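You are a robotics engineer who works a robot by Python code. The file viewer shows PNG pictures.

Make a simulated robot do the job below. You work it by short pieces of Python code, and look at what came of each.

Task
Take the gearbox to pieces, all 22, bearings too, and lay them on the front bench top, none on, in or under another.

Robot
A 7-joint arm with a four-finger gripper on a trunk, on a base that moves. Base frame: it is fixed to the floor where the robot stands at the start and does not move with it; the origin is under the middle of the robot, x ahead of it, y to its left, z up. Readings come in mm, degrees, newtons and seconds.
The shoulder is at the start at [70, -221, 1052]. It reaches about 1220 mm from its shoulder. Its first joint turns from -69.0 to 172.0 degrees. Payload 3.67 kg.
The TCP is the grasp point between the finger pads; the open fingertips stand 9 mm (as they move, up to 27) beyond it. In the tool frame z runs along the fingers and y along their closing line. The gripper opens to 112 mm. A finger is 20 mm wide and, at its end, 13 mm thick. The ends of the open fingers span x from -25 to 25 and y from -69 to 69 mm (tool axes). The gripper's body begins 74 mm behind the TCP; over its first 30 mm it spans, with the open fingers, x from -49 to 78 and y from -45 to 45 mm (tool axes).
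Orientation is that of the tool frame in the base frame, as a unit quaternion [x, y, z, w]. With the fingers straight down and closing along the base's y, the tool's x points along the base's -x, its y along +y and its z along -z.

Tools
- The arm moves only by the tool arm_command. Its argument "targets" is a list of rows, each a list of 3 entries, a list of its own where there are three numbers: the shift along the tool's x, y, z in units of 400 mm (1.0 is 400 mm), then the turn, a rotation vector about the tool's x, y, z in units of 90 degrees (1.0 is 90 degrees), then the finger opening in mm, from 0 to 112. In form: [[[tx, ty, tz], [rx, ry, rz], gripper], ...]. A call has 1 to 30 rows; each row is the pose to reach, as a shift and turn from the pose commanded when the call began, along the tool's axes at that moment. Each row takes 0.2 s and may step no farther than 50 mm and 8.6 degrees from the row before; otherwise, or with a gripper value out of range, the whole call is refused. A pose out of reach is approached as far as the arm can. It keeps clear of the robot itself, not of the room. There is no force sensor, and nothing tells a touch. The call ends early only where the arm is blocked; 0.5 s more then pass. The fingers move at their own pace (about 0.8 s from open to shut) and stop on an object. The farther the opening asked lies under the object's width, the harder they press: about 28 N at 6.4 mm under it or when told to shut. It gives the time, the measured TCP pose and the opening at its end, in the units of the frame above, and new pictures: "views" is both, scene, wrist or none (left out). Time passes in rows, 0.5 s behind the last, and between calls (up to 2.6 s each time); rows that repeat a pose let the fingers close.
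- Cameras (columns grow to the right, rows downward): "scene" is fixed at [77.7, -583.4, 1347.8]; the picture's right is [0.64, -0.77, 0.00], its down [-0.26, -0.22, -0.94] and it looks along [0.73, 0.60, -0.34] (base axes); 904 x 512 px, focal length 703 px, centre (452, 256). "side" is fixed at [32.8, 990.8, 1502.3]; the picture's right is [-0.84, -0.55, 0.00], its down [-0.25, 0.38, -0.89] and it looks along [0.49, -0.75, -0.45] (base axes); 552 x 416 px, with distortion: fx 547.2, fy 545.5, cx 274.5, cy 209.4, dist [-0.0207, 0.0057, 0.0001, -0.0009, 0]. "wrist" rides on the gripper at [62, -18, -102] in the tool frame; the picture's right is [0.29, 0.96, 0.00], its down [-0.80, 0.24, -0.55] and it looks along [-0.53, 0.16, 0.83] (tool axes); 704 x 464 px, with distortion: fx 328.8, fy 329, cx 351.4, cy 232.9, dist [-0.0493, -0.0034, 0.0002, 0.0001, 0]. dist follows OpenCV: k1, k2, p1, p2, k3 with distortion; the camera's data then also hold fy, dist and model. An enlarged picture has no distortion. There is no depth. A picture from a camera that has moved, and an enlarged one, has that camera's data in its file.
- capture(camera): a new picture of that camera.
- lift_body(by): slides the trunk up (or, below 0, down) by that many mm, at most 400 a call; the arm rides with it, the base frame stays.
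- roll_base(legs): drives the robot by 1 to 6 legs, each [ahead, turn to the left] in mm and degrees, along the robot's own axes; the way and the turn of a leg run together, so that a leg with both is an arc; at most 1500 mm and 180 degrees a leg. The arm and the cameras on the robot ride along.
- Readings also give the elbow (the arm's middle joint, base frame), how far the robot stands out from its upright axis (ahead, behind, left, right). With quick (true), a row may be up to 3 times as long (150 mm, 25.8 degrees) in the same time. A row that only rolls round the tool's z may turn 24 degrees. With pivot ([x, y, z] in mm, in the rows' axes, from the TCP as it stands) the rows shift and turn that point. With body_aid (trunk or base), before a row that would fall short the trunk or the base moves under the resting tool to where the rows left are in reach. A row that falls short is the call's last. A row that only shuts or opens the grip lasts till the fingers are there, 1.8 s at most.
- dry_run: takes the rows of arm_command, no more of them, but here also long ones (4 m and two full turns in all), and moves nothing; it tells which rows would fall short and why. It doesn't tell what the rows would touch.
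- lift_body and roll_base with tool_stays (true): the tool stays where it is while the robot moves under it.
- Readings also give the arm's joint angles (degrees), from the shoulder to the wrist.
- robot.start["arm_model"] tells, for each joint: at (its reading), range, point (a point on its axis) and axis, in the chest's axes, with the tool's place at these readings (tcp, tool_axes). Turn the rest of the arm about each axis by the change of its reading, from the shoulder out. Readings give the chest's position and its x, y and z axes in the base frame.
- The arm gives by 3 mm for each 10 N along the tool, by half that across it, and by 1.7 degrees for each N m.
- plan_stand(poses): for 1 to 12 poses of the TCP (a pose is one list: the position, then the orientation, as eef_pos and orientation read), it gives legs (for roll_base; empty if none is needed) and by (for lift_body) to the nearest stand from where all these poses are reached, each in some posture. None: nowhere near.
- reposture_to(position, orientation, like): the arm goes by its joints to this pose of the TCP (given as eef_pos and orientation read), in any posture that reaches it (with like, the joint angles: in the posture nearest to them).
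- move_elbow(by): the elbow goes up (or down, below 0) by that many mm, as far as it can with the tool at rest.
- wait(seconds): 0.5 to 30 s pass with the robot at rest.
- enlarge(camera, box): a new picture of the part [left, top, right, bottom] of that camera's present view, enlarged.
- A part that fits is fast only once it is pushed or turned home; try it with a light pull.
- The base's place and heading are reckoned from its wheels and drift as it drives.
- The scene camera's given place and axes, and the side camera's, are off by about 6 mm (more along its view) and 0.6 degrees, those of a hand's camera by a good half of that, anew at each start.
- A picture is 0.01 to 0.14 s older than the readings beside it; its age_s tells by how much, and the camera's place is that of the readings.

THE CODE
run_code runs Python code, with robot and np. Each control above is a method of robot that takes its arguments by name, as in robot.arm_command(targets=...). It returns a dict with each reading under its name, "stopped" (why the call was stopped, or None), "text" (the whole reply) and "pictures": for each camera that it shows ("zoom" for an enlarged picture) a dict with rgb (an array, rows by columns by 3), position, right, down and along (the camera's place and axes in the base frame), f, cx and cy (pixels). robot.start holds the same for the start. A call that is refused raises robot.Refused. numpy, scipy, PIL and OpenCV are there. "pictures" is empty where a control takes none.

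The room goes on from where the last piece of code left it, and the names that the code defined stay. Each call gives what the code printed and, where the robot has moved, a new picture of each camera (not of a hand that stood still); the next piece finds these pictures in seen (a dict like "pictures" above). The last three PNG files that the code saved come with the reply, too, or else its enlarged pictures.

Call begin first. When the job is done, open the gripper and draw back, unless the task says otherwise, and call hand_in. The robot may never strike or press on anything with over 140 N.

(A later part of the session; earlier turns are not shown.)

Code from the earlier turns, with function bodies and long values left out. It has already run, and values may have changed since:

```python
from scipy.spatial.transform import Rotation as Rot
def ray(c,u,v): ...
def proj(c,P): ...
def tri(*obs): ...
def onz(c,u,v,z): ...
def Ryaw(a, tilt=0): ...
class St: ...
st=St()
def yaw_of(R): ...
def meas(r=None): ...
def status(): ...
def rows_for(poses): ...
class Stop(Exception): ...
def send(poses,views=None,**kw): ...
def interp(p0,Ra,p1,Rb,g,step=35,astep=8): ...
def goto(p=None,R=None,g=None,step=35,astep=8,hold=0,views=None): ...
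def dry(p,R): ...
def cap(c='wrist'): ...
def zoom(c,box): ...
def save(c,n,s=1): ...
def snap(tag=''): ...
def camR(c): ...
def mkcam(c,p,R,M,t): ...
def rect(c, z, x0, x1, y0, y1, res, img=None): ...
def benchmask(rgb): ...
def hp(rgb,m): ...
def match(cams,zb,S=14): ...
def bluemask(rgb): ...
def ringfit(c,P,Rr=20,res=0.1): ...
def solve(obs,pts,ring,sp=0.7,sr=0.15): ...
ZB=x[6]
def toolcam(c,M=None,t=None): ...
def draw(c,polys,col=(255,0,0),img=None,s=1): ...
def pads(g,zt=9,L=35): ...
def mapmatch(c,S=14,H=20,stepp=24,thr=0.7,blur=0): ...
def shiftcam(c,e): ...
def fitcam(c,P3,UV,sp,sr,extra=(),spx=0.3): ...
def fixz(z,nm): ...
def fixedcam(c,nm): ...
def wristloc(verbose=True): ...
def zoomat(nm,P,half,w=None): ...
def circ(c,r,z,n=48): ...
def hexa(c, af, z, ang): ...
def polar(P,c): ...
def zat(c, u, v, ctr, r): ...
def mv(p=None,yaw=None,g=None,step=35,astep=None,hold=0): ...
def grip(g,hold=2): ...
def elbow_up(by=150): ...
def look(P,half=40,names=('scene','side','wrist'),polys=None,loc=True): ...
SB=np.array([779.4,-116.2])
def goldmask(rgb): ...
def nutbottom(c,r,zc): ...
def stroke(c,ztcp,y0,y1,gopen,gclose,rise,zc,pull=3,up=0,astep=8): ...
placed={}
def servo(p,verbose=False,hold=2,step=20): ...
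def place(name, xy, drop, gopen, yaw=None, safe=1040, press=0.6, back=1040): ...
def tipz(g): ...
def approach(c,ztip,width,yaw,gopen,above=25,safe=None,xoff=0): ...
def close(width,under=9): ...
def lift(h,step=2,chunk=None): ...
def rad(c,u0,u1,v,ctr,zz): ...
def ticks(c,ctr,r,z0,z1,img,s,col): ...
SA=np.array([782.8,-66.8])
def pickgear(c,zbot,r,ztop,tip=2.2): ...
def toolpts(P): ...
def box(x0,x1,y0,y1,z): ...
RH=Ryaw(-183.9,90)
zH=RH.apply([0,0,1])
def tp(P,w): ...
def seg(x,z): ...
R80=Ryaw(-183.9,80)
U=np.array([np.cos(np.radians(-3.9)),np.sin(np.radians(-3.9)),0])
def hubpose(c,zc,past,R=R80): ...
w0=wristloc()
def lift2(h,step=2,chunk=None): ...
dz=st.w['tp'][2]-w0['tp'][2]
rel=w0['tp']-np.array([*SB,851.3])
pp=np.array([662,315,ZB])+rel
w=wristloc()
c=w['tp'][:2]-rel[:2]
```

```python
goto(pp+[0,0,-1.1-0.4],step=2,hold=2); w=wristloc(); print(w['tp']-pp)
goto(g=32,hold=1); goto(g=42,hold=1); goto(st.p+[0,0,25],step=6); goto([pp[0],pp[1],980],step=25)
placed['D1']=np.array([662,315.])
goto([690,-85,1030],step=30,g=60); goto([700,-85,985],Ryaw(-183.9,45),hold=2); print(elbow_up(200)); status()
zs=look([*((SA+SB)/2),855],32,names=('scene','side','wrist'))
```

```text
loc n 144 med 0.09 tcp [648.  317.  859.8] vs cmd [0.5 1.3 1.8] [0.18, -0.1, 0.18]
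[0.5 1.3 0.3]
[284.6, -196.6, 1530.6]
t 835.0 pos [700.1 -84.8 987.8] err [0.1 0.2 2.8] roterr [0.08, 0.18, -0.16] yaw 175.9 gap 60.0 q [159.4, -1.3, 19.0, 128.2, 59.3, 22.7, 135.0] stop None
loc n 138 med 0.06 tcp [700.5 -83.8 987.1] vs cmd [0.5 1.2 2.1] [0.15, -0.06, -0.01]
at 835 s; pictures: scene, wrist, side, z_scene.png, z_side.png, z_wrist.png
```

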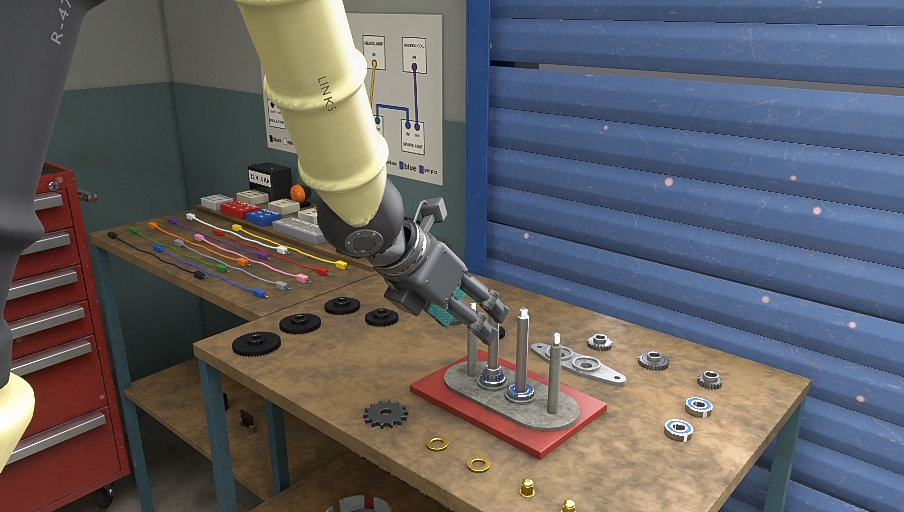

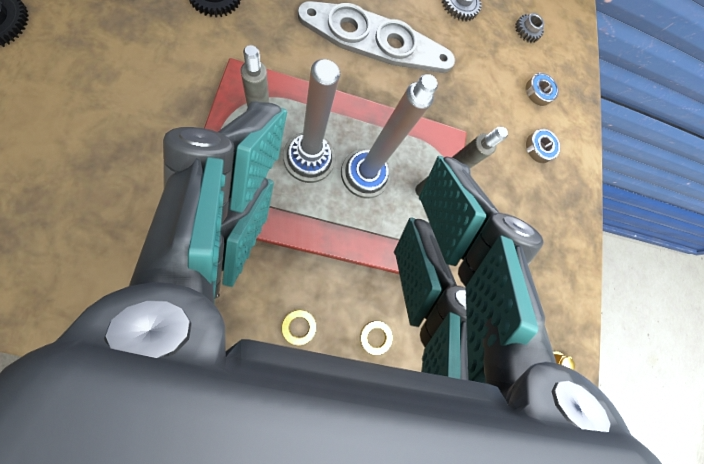

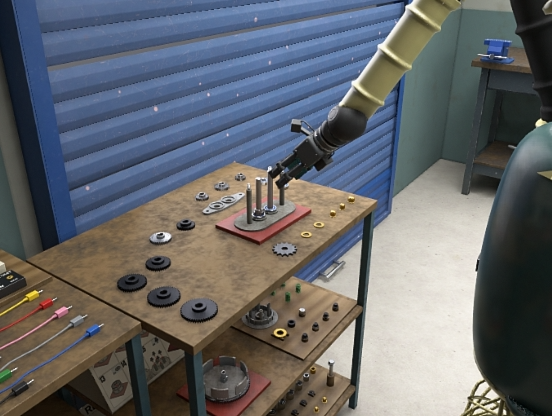

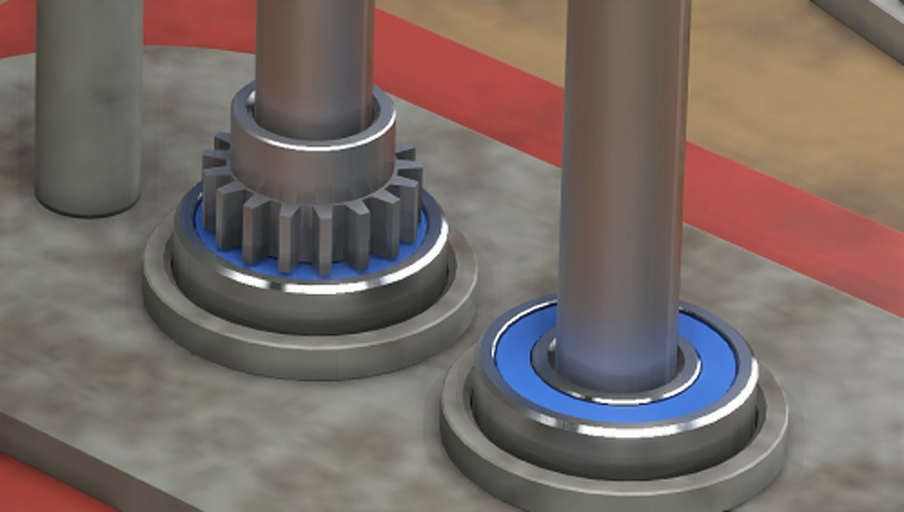

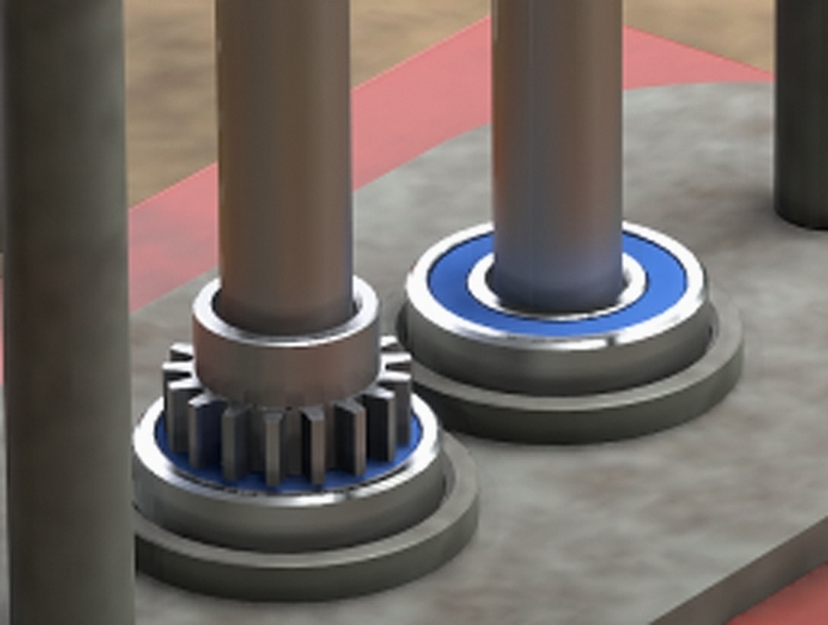

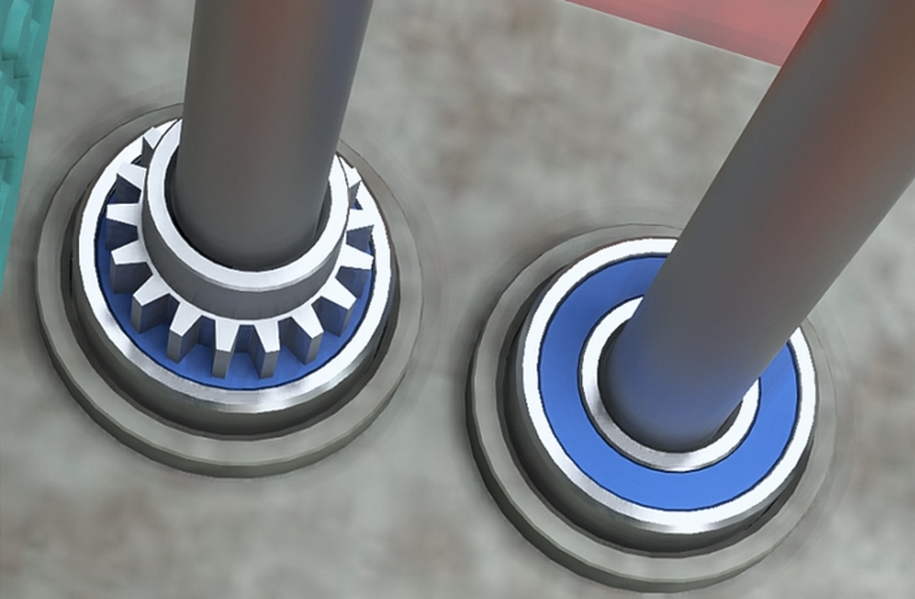

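```python
def sidegrip(c,zg,depth=20.5,gopen=27):
    pG=np.array([*c,zg])-zH*depth; pre=pG-zH*55
    goto([pre[0],pre[1],max(st.p[2],990)],RH,g=gopen,astep=6)
    goto(pre,step=15,hold=1)
    goto(pG-zH*8,step=8,hold=2); w=wristloc(); e=np.clip(pG-zH*8-w['tp'],-2.5,2.5)
    goto(pG+e,step=3,hold=2); w=wristloc(); e=pG-w['tp']
    if np.abs(e[:2]).max()>0.4: goto(st.p+np.clip(e,-1.5,1.5)*[1,1,0],hold=2); w=wristloc()
    goto(g=17); goto(g=4,hold=2); w=wristloc()
    st.inhand=w['tR'].inv().apply(np.array([*c,zg])-w['tp']); print('gap',st.r['finger_gap'],'shaft in tool frame',st.inhand)
    return w
w0=sidegrip(SB,915)
ok=lift2(6,step=1,chunk=2)
dz=st.w['tp'][2]-w0['tp'][2]
zs=look([*SB,905],75,names=('scene','side'),polys=[circ(SB,4,970+dz),circ(SB,17.5,851.2)],loc=False)
```

```text
loc n 39 med 0.05 tcp [ 751.5 -113.7  916.5] vs cmd [0.6 0.6 1.5] [0.25, 0.06, 0.19]
loc n 34 med 0.07 tcp [ 758.9 -115.4  915.1] vs cmd [ 0.6 -0.   1.6] [0.25, 0.03, 0.18]
loc n 35 med 0.06 tcp [ 759.3 -114.3  914.8] vs cmd [0.9 0.5 1.3] [0.25, 0.04, 0.19]
loc n 28 med 0.08 tcp [ 759.3 -114.7  914.6] vs cmd [0.9 0.1 1.1] [0.04, -0.17, 0.06]
gap 14.8 shaft in tool frame [ 0.4  0.2 20.2]
lift 2.0 lag 2.0 tcp [ 759.4 -114.7  914.6] gap 14.8
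lift 4.0 lag 3.8 tcp [ 759.3 -114.7  914.7] gap 14.8
at 846 s; pictures: scene, wrist, side, z_scene.png, z_side.png
```

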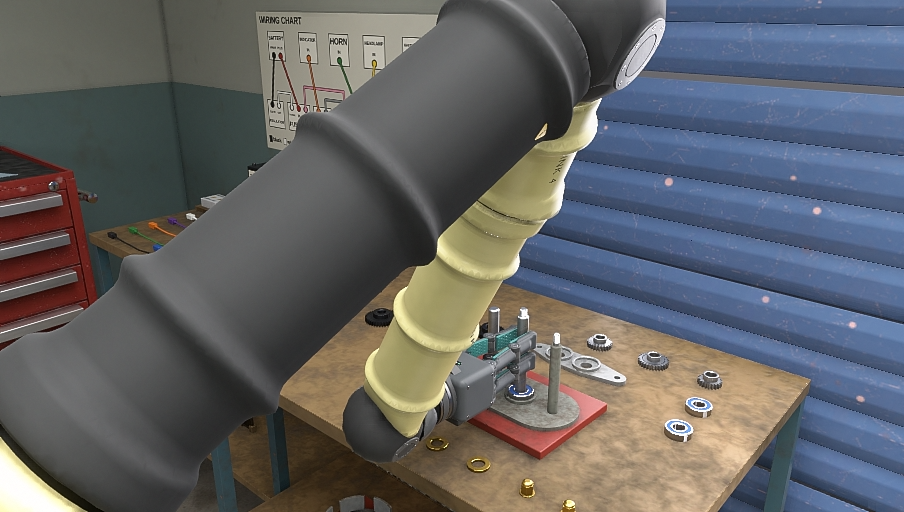

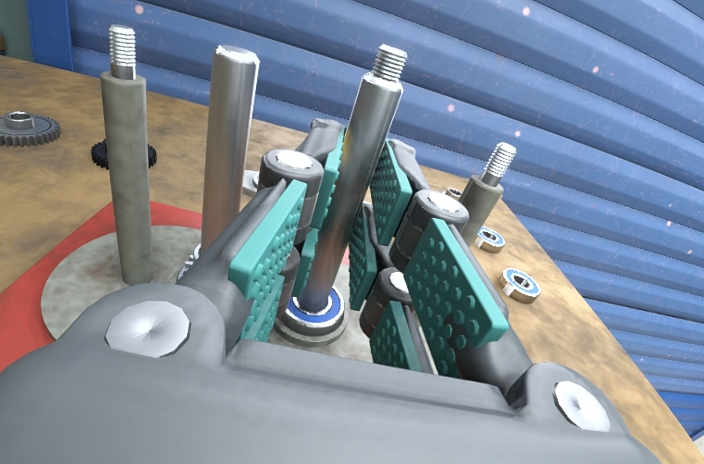

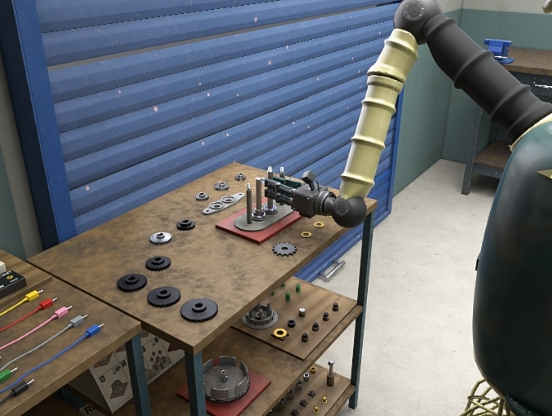

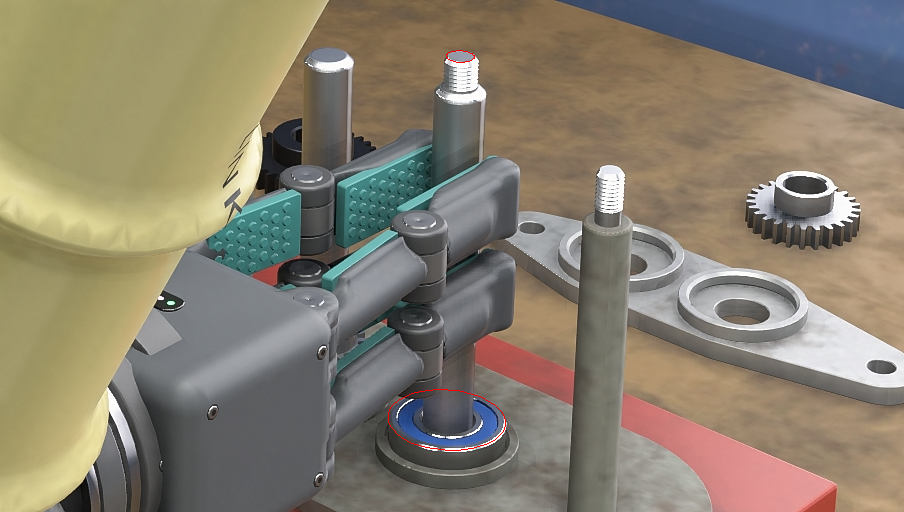

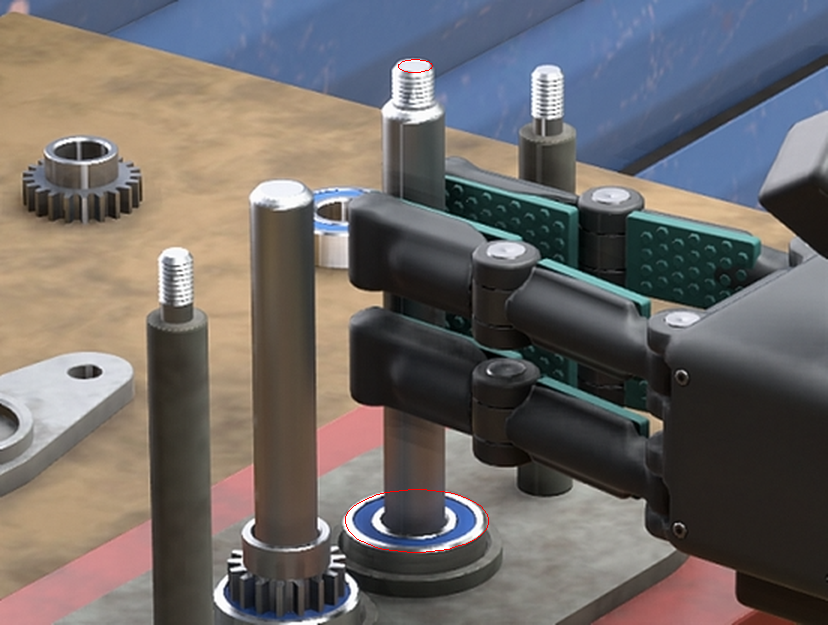

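```python
def siderelease(gopen=26):
    goto([st.p[0],st.p[1],w0['tp'][2]-1.1],step=3,hold=1); goto(g=17,hold=1); goto(g=gopen,hold=1); goto(st.p-zH*55,step=10)
siderelease()
goto(st.p+[0,0,30])
w0=sidegrip(SA,912,gopen=25)
ok=lift2(6,step=1,chunk=2)
dz=st.w['tp'][2]-w0['tp'][2]
zs=look([*SA,900],70,names=('scene','side'),polys=[circ(SA,5.5,955.3+dz),circ(SA,17.5,851.2)],loc=False)
```

```text
loc n 100 med 0.09 tcp [755.4 -65.1 912.8] vs cmd [ 1.  -0.2  0.8] [0.12, 0.23, -0.11]
loc n 94 med 0.07 tcp [762.2 -64.5 912.5] vs cmd [0.8 0.7 1.2] [0.14, 0.22, -0.11]
loc n 85 med 0.07 tcp [762.2 -66.2 912.1] vs cmd [ 0.7 -0.1  0.9] [0.14, 0.22, -0.11]
loc n 95 med 0.08 tcp [761.9 -65.5 912.2] vs cmd [0.4 0.6 1. ] [0.09, 0.04, -0.02]
gap 14.9 shaft in tool frame [-0.2 -0.2 21. ]
lift 2.0 lag 2.0 tcp [761.8 -65.6 912.2] gap 14.9
lift 4.0 lag 3.8 tcp [761.9 -65.6 912.4] gap 14.9
at 860 s; pictures: scene, wrist, side, z_scene.png, z_side.png
```

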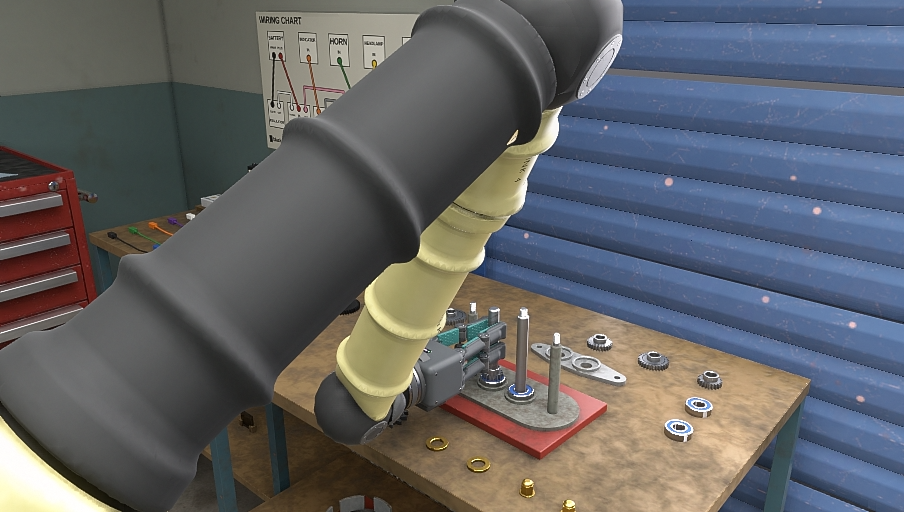

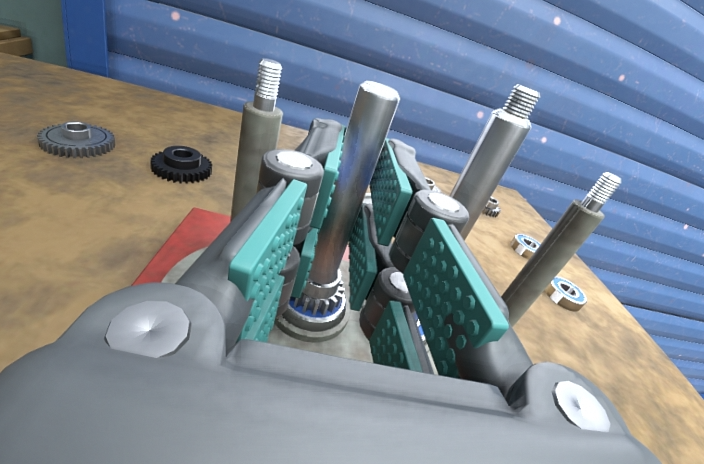

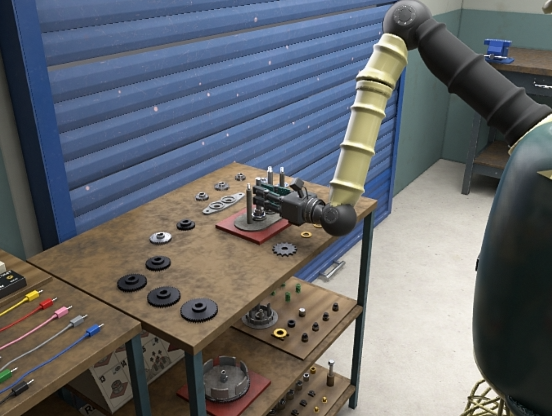

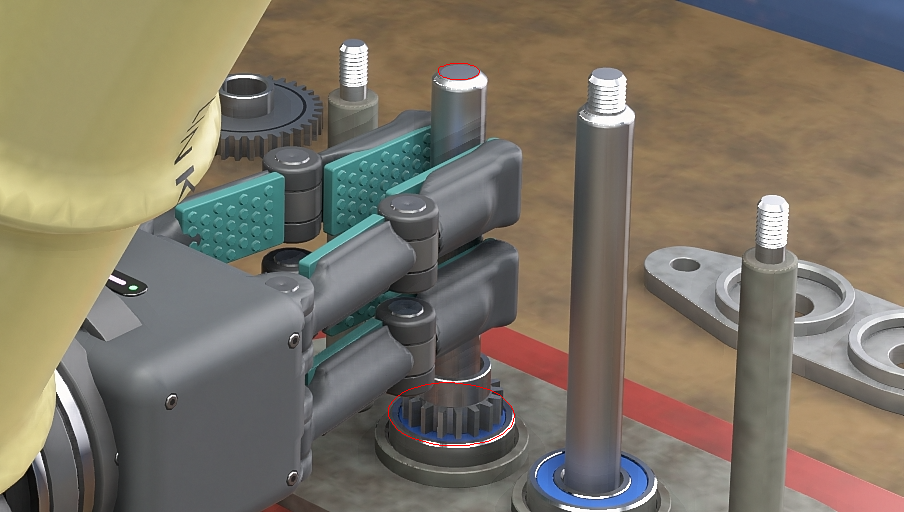

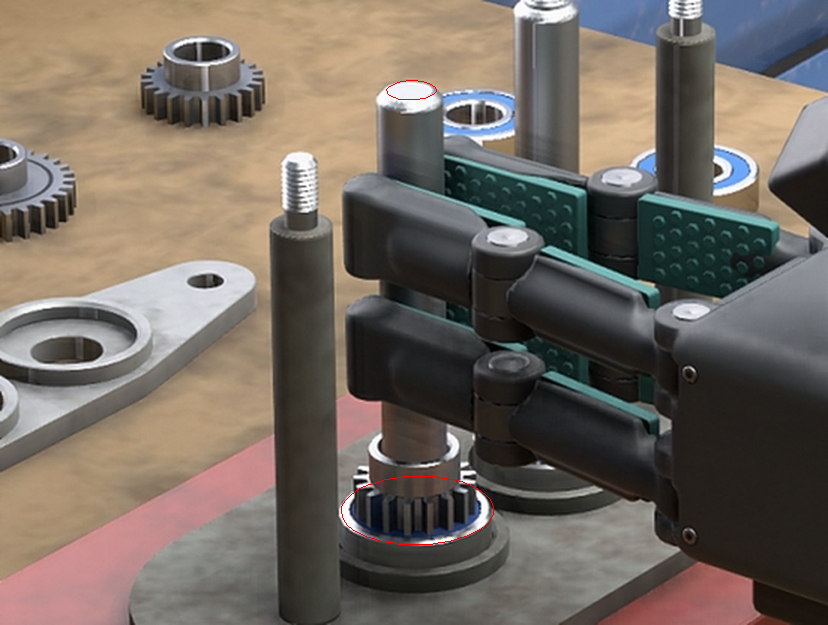

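```python
base_p=st.p-[0,0,4]; base_R=st.R
piv=base_p+zH*21.0
def about(rv,dp=(0,0,0)):
    Q=Rot.from_rotvec(rv,degrees=True); return piv+Q.apply(base_p-piv)+np.array(dp,float),Q*base_R
def probe(rv,dp,tag=''):
    p,R=about(rv,dp); goto(p,R,step=1,astep=1,hold=2); w=wristloc(False)
    s=w['tp']+w['tR'].apply(st.inhand)
    print(tag,'cmd',rv,dp,'shaft pt moved',(s-np.array([*SA,912])).round(2).tolist(),'hand turned',(w['tR']*w0['tR'].inv()).as_rotvec(degrees=True).round(2).tolist(),'gap',st.r['finger_gap'])
    return s
probe([0,0,0],[0,0,0]); za=zoomat('scene',[*SA,860],22)
probe([0,0,4],[0,0,0]); zb2=zoomat('scene',[*SA,860],22)
probe([0,0,0],[0,0,0])
probe([0,0,0],[0,1.5,0]); probe([0,0,0],[0,-1.0,0]); probe([0,0,0],[0,0.4,0])
save(np.hstack([za['rgb'][:,150:750],zb2['rgb'][:,150:750]]),'a.png')
```

```text
cmd [0, 0, 0] [0, 0, 0] shaft pt moved [0.07, 0.09, 0.07] hand turned [0.02, 0.37, -0.01] gap 14.9
 cmd [0, 0, 4] [0, 0, 0] shaft pt moved [0.4, 0.15, 0.06] hand turned [-0.01, 0.2, 3.9] gap 14.9
 cmd [0, 0, 0] [0, 0, 0] shaft pt moved [0.63, 0.08, 0.15] hand turned [0.0, 0.29, 0.46] gap 14.9
 cmd [0, 0, 0] [0, 1.5, 0] shaft pt moved [0.65, -0.01, 0.18] hand turned [0.02, 0.24, 0.18] gap 14.9
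 cmd [0, 0, 0] [0, -1.0, 0] shaft pt moved [0.66, 0.09, 0.16] hand turned [-0.01, 0.15, 0.27] gap 14.9
 cmd [0, 0, 0] [0, 0.4, 0] shaft pt moved [0.63, -0.01, 0.15] hand turned [0.01, 0.12, 0.23] gap 14.9
at 867 s; pictures: scene, wrist, side, a.png
```

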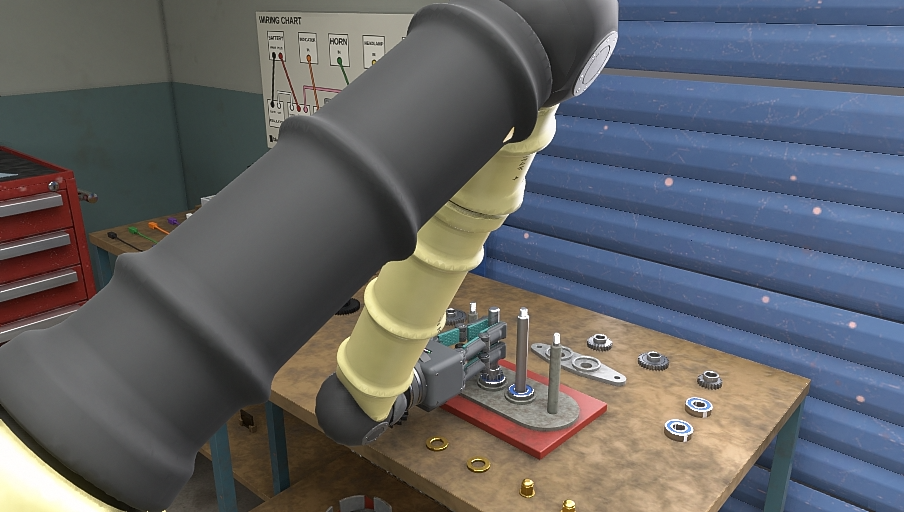

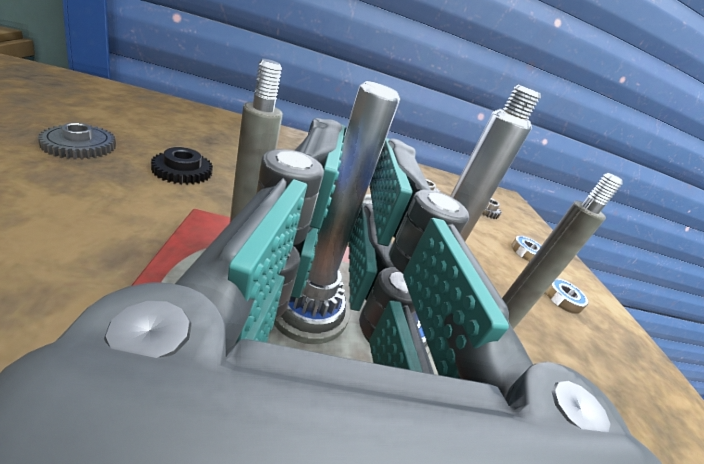

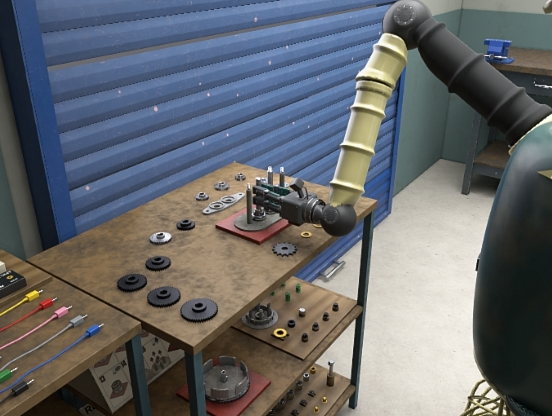

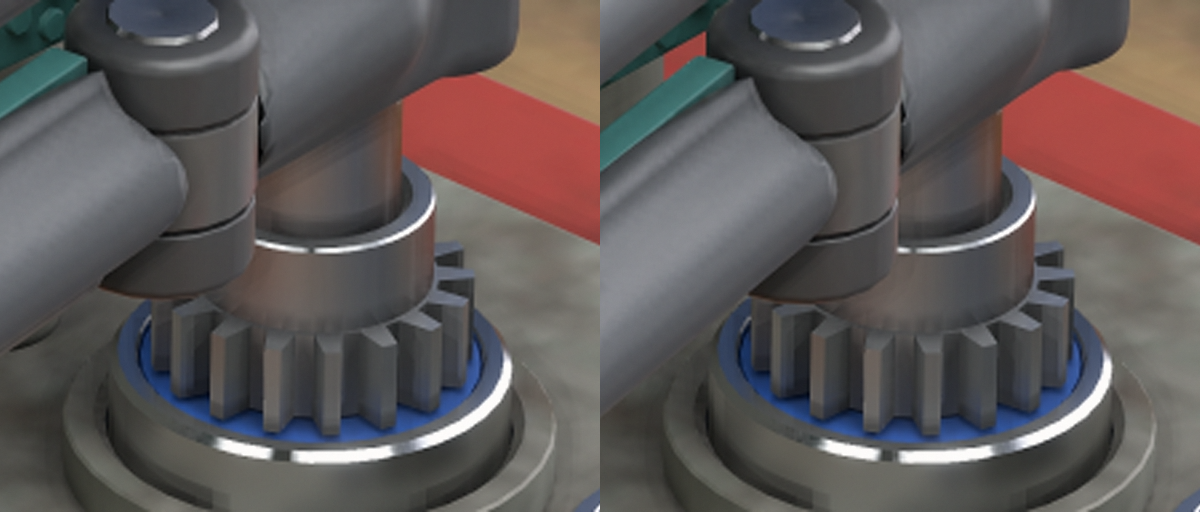

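```python
goto(g=17,hold=1); goto(g=25,hold=1); goto(st.p-zH*55,step=10)
pD=hubpose(SA,861.8,7); preD=pD-U*60+[0,0,12]
goto(preD,R80,g=28,step=10,hold=1)
goto(pD+[0,0,8],step=6,hold=2); w=wristloc(); e=pD+[0,0,8]-w['tp']
goto(pD+np.clip(e,-2,2),step=2,hold=2); w=wristloc(); print(w['tp']-pD)
goto(g=23); goto(g=12,hold=2); w0=wristloc(); print(st.r['finger_gap'])
ok=lift2(6,step=1,chunk=1.5)
dz=st.w['tp'][2]-w0['tp'][2]
zs=look([*SA,865],30,names=('scene','wrist'),polys=[circ(SA,10.5,867.3),circ(SA,17.5,851.2)],loc=False)
```

```text
loc n 100 med 0.07 tcp [768.6 -65.2 900. ] vs cmd [1.  0.6 0.9] [0.12, -0.37, 0.17]
loc n 93 med 0.09 tcp [768.1 -66.1 891.3] vs cmd [1.5 0.3 1.1] [0.1, -0.38, 0.16]
[ 0.5 -0.3  0.2]
loc n 93 med 0.08 tcp [768.1 -66.2 891.5] vs cmd [1.5 0.2 1.3] [0.18, -0.36, 0.16]
20.9
lift 1.5 lag 0.3 tcp [768.  -66.2 892.7] gap 20.9
lift 3.0 lag 0.8 tcp [767.8 -65.9 893.8] gap 20.9
lift 4.5 lag 0.7 tcp [767.8 -65.7 895.3] gap 20.9
lift 6.0 lag -0.0 tcp [767.9 -65.6 897.5] gap 20.9
at 880 s; pictures: scene, wrist, side, z_scene.png, z_wrist.png
```

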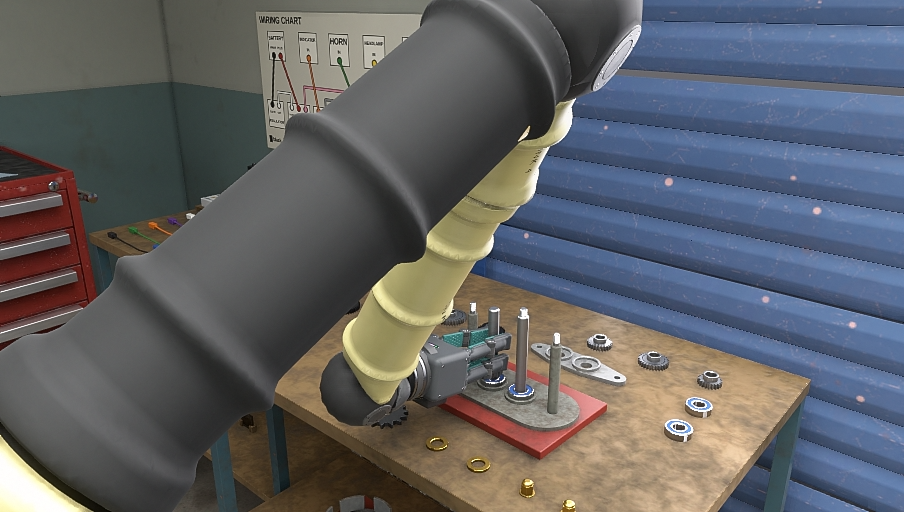

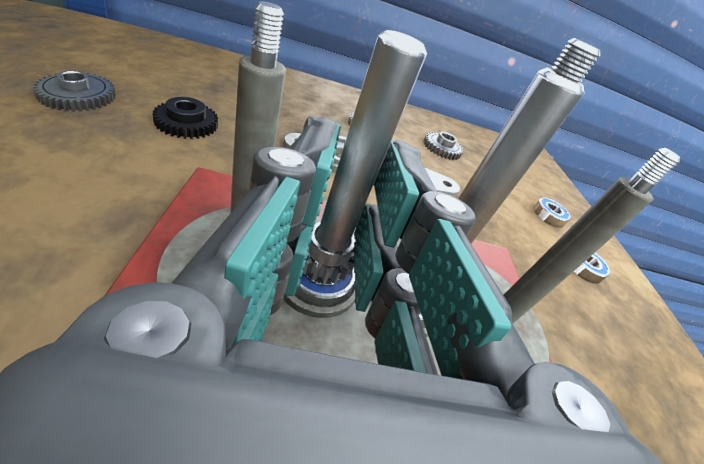

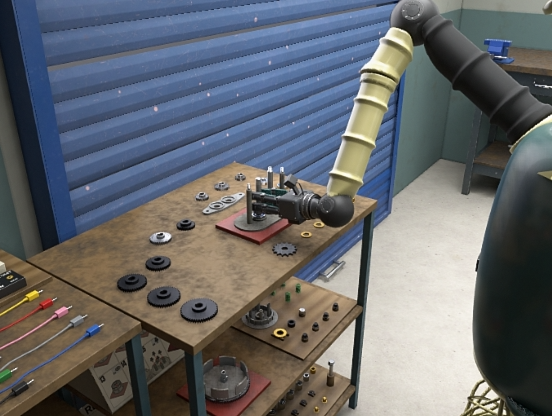

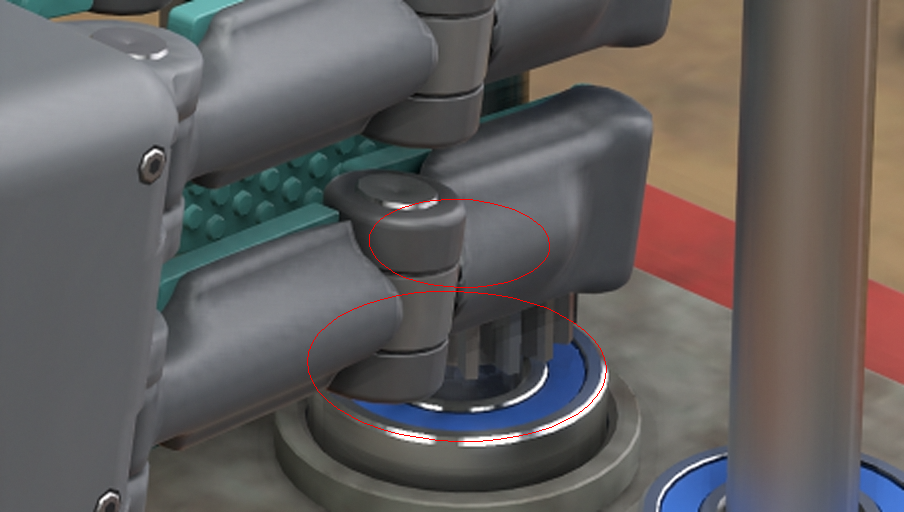

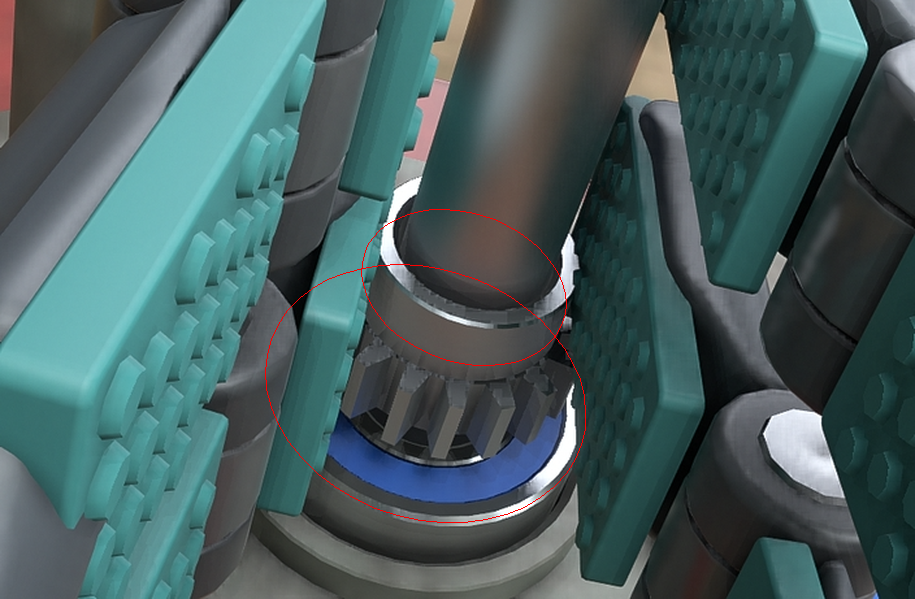

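```python
ok=lift2(30,step=3,chunk=15)
zs=look([*SA,905],75,names=('scene','side'),polys=[circ(SA,5.5,955.3),circ(SA,17.5,851.2)],loc=False)
```

```text
lift 15.0 lag -0.2 tcp [767.7 -66.2 912.7] gap 20.9
lift 30.0 lag -0.3 tcp [767.8 -66.5 927.8] gap 20.9
at 883 s; pictures: scene, wrist, side, z_scene.png, z_side.png
```

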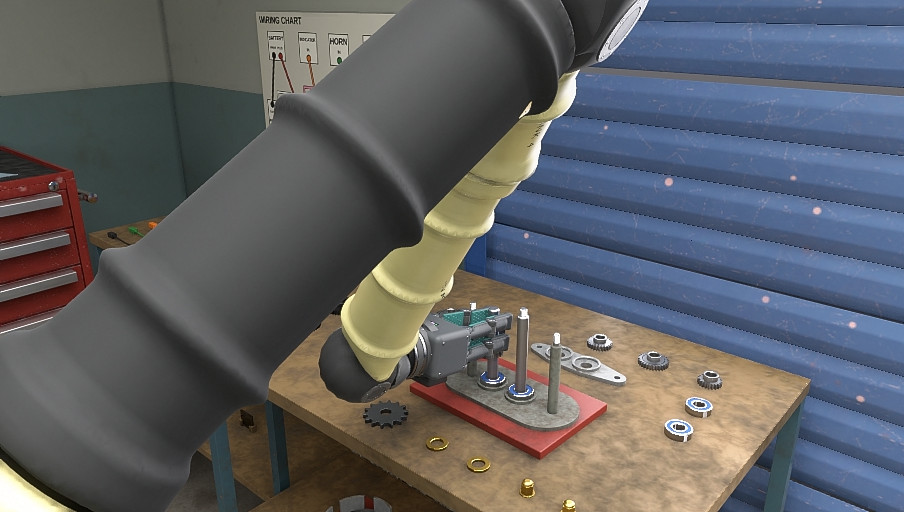

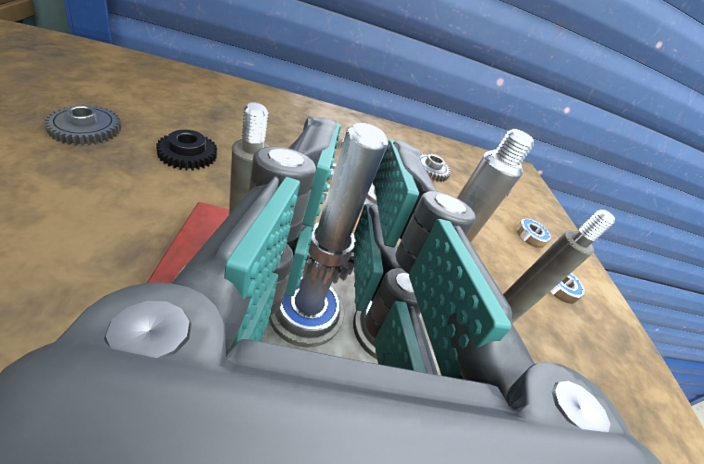

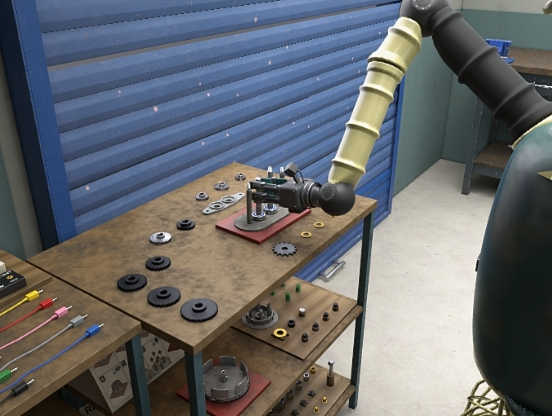

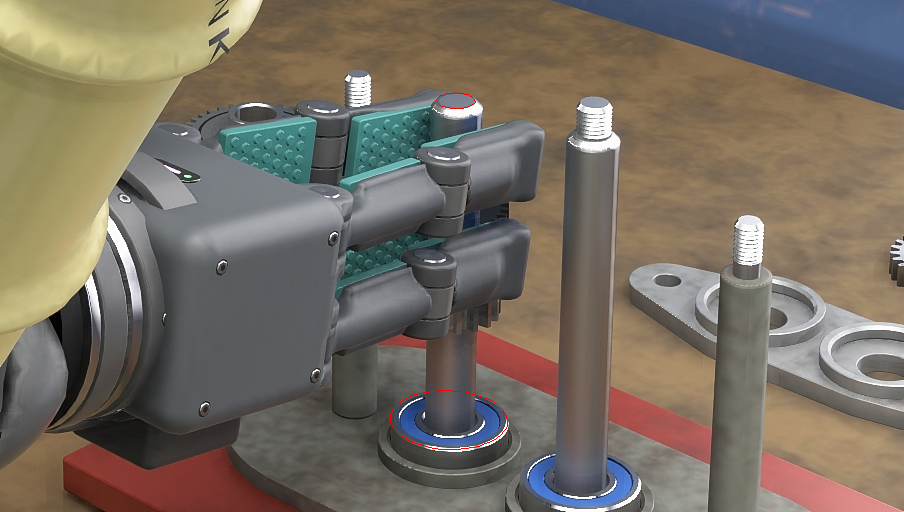

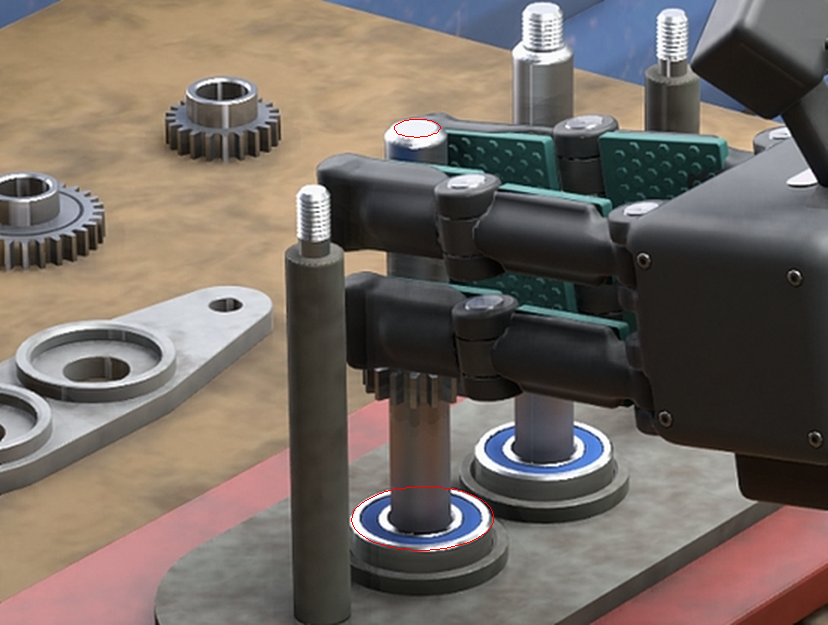

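```python
rel=w0['tp']-np.array([*SA,851.3])
ok=lift2(84,step=3,chunk=21)
def sideplace(name,xy,rel,gopen):
    pp=np.array([*xy,ZB])+rel
    goto([700,st.p[1],st.p[2]+5],step=12); goto([pp[0],pp[1],st.p[2]],step=20); goto(pp+[0,0,40],step=20)
    goto(pp+[0,0,10],step=8,hold=2); w=wristloc(); e=pp[2]+10-w['tp'][2]; g=st.r['finger_gap']
    goto(pp+[0,0,np.clip(e,-2.5,2.5)-0.5],step=2,hold=2); w=wristloc(); print(name,'gap',g,'set-down error',w['tp']-pp)
    goto(g=g+2,hold=1); goto(g=gopen,hold=1); goto(st.p+[0,0,25],step=6); placed[name]=np.array(xy,float)
    goto(st.p+[0,0,50],step=20,hold=1); z=zoomat('side',[*xy,ZB+5],45)
    goto([pp[0],pp[1],1000],step=25); return z
if ok:
    save(sideplace('L1',(660,225),rel,33),'a.png',1.3)
```

```text
lift 21.0 lag 0.8 tcp [767.8 -65.8 948. ] gap 20.9
lift 42.0 lag 0.2 tcp [768.1 -65.9 969.6] gap 20.9
lift 63.0 lag 0.1 tcp [767.7 -66.1 990.7] gap 20.9
lift 84.0 lag -0.8 tcp [ 767.8  -66.7 1012.6] gap 20.9
loc n 130 med 0.09 tcp [645.2 226.4 873.3] vs cmd [-0.1  0.8  3. ] [0.15, -0.14, 0.07]
loc n 73 med 0.16 tcp [646.1 226.3 860.5] vs cmd [0.8 0.7 3.1] [0.15, -0.34, 0.03]
L1 gap 20.9 set-down error [0.8 0.7 0.1]
at 905 s; pictures: scene, wrist, side, a.png
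```

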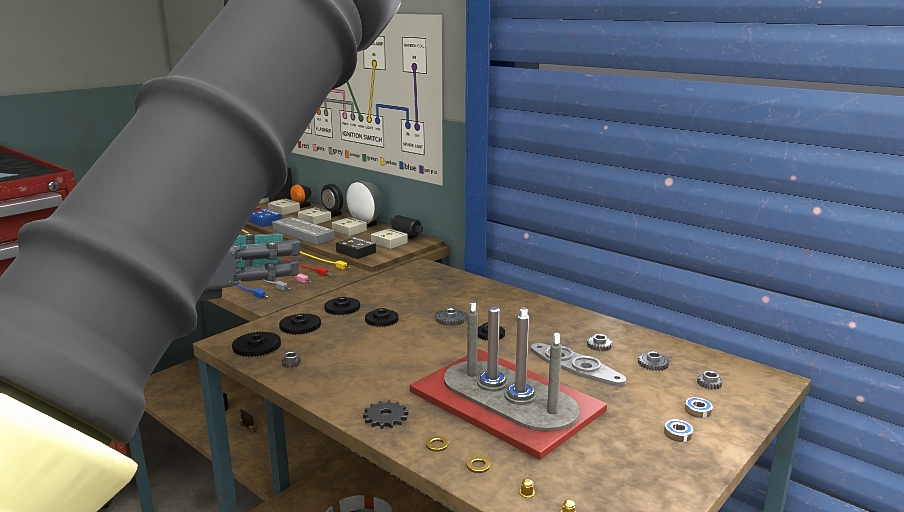

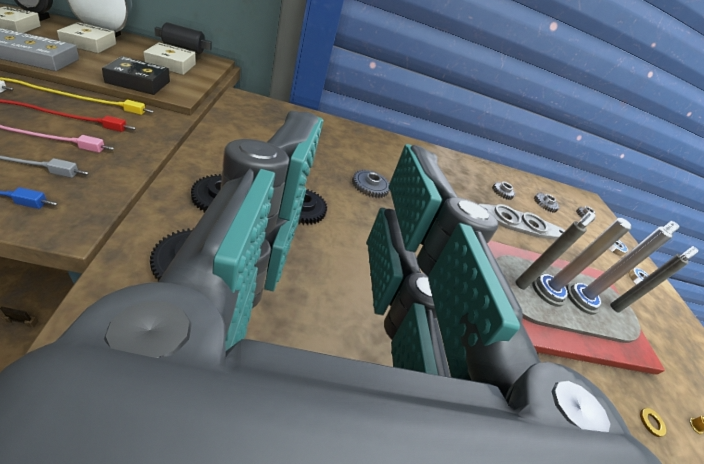

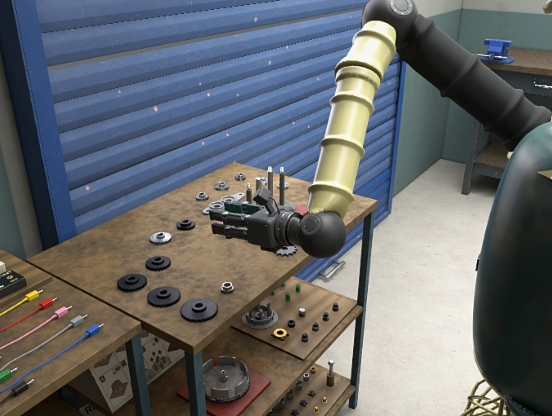

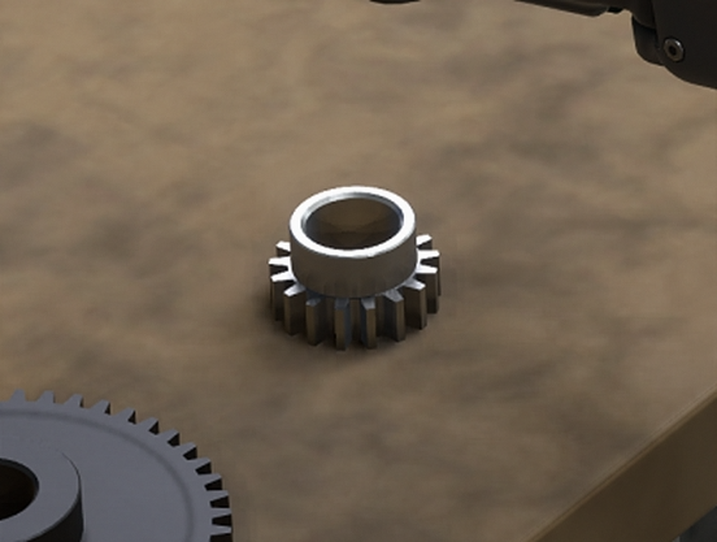

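```python
w0=sidegrip(SA,905,gopen=25)
ok=lift2(6,step=1,chunk=2)
dz=st.w['tp'][2]-w0['tp'][2]
zs=look([*SA,900],70,names=('scene',),polys=[circ(SA,5.5,955.3),circ(SA,17.5,851.2)],loc=False)
```

```text
loc n 102 med 0.08 tcp [755.9 -63.9 907. ] vs cmd [1.5 0.9 2. ] [-0.0, 0.03, 0.06]
loc n 92 med 0.08 tcp [762.1 -66.1 904.9] vs cmd [1.2 0.3 2. ] [-0.0, 0.06, 0.1]
loc n 93 med 0.08 tcp [762.5 -64.9 904.5] vs cmd [1.4 0.8 1.5] [-0.0, 0.08, 0.08]
loc n 92 med 0.09 tcp [762.7 -65.5 904.5] vs cmd [1.6 0.2 1.5] [0.09, 0.12, 0.04]
gap 14.8 shaft in tool frame [ 0.6 -0.1 20.2]
lift 2.0 lag 2.0 tcp [762.7 -65.5 904.5] gap 14.8
lift 4.0 lag 3.8 tcp [762.7 -65.5 904.7] gap 14.8
at 915 s; pictures: scene, wrist, side, z_scene.png
```

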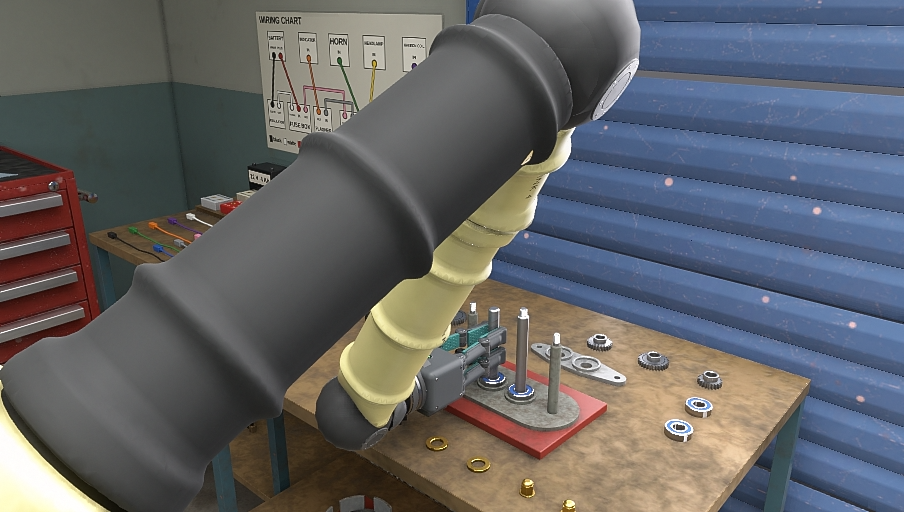

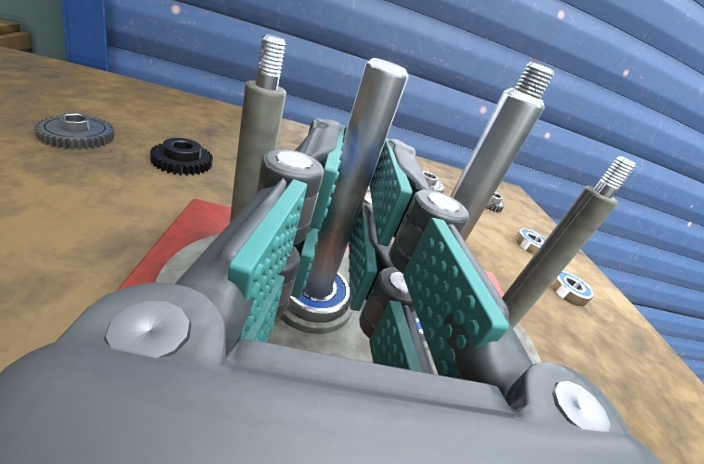

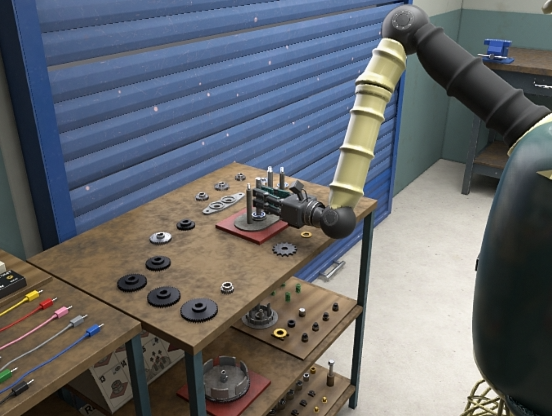

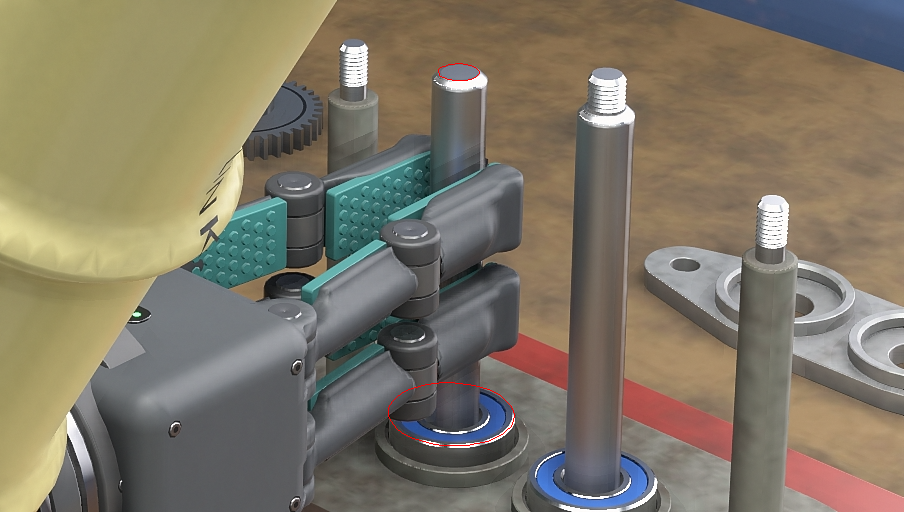

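```python
goto(st.p-[0,0,4],step=2,hold=1); goto(g=17,hold=1); goto(g=25,hold=1); goto(st.p-zH*55,step=10); goto([700,-90,1020],step=20)
def slant(c,zc,past,phi,th):
    R=Ryaw(-183.9+phi,th); d=np.array([np.cos(np.radians(phi-3.9)),np.sin(np.radians(phi-3.9)),0])
    return np.array([*c,zc])+d*past-R.apply([-25,0,27]),R,d
pE,RE,dE=slant(SB,846.3,6,26,80); print(pE)
print(robot.dry_run(targets=rows_for([([pE[0],pE[1],1020],RE,41),(pE,RE,41)]))['text'])
goto([pE[0],pE[1],1020],RE,g=41,hold=1); status()
goto([pE[0],pE[1],985],step=10,hold=2); w=wristloc(); e=st.p-w['tp']
goto(pE+[0,0,12]+np.clip(e,-2,2),step=8,hold=2); w=wristloc(); status()
zs=look([*SB,865],50,names=('scene','side','wrist'),polys=[circ(SB,17.5,851.2)],loc=False)
```

```text
[ 764.3 -122.3  875.6]
every row is in reach
t 922.9 pos [ 765.5 -123.3 1021.3] err [ 1.2 -1.   1.3] roterr [-0.2, -0.04, -0.15] yaw -156.9 gap 40.3 q [143.0, 32.6, 24.2, 129.6, -11.0, 48.6, 144.1] stop None
loc n 161 med 0.06 tcp [ 765.  -122.5  987.3] vs cmd [ 0.7 -0.1  2.3] [-0.1, -0.12, 0.05]
loc n 90 med 0.09 tcp [ 765.  -121.7  887.4] vs cmd [1.4 0.4 1.7] [-0.11, -0.08, 0.06]
t 927.5 pos [ 763.5 -122.4  887.2] err [-0.2 -0.2  1.6] roterr [-0.19, -0.13, -0.16] yaw -156.8 gap 40.3 q [127.2, 31.9, 24.4, 127.5, -20.3, 59.6, 144.7] stop None
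at 927 s; pictures: scene, wrist, side, z_scene.png, z_side.png, z_wrist.png
```

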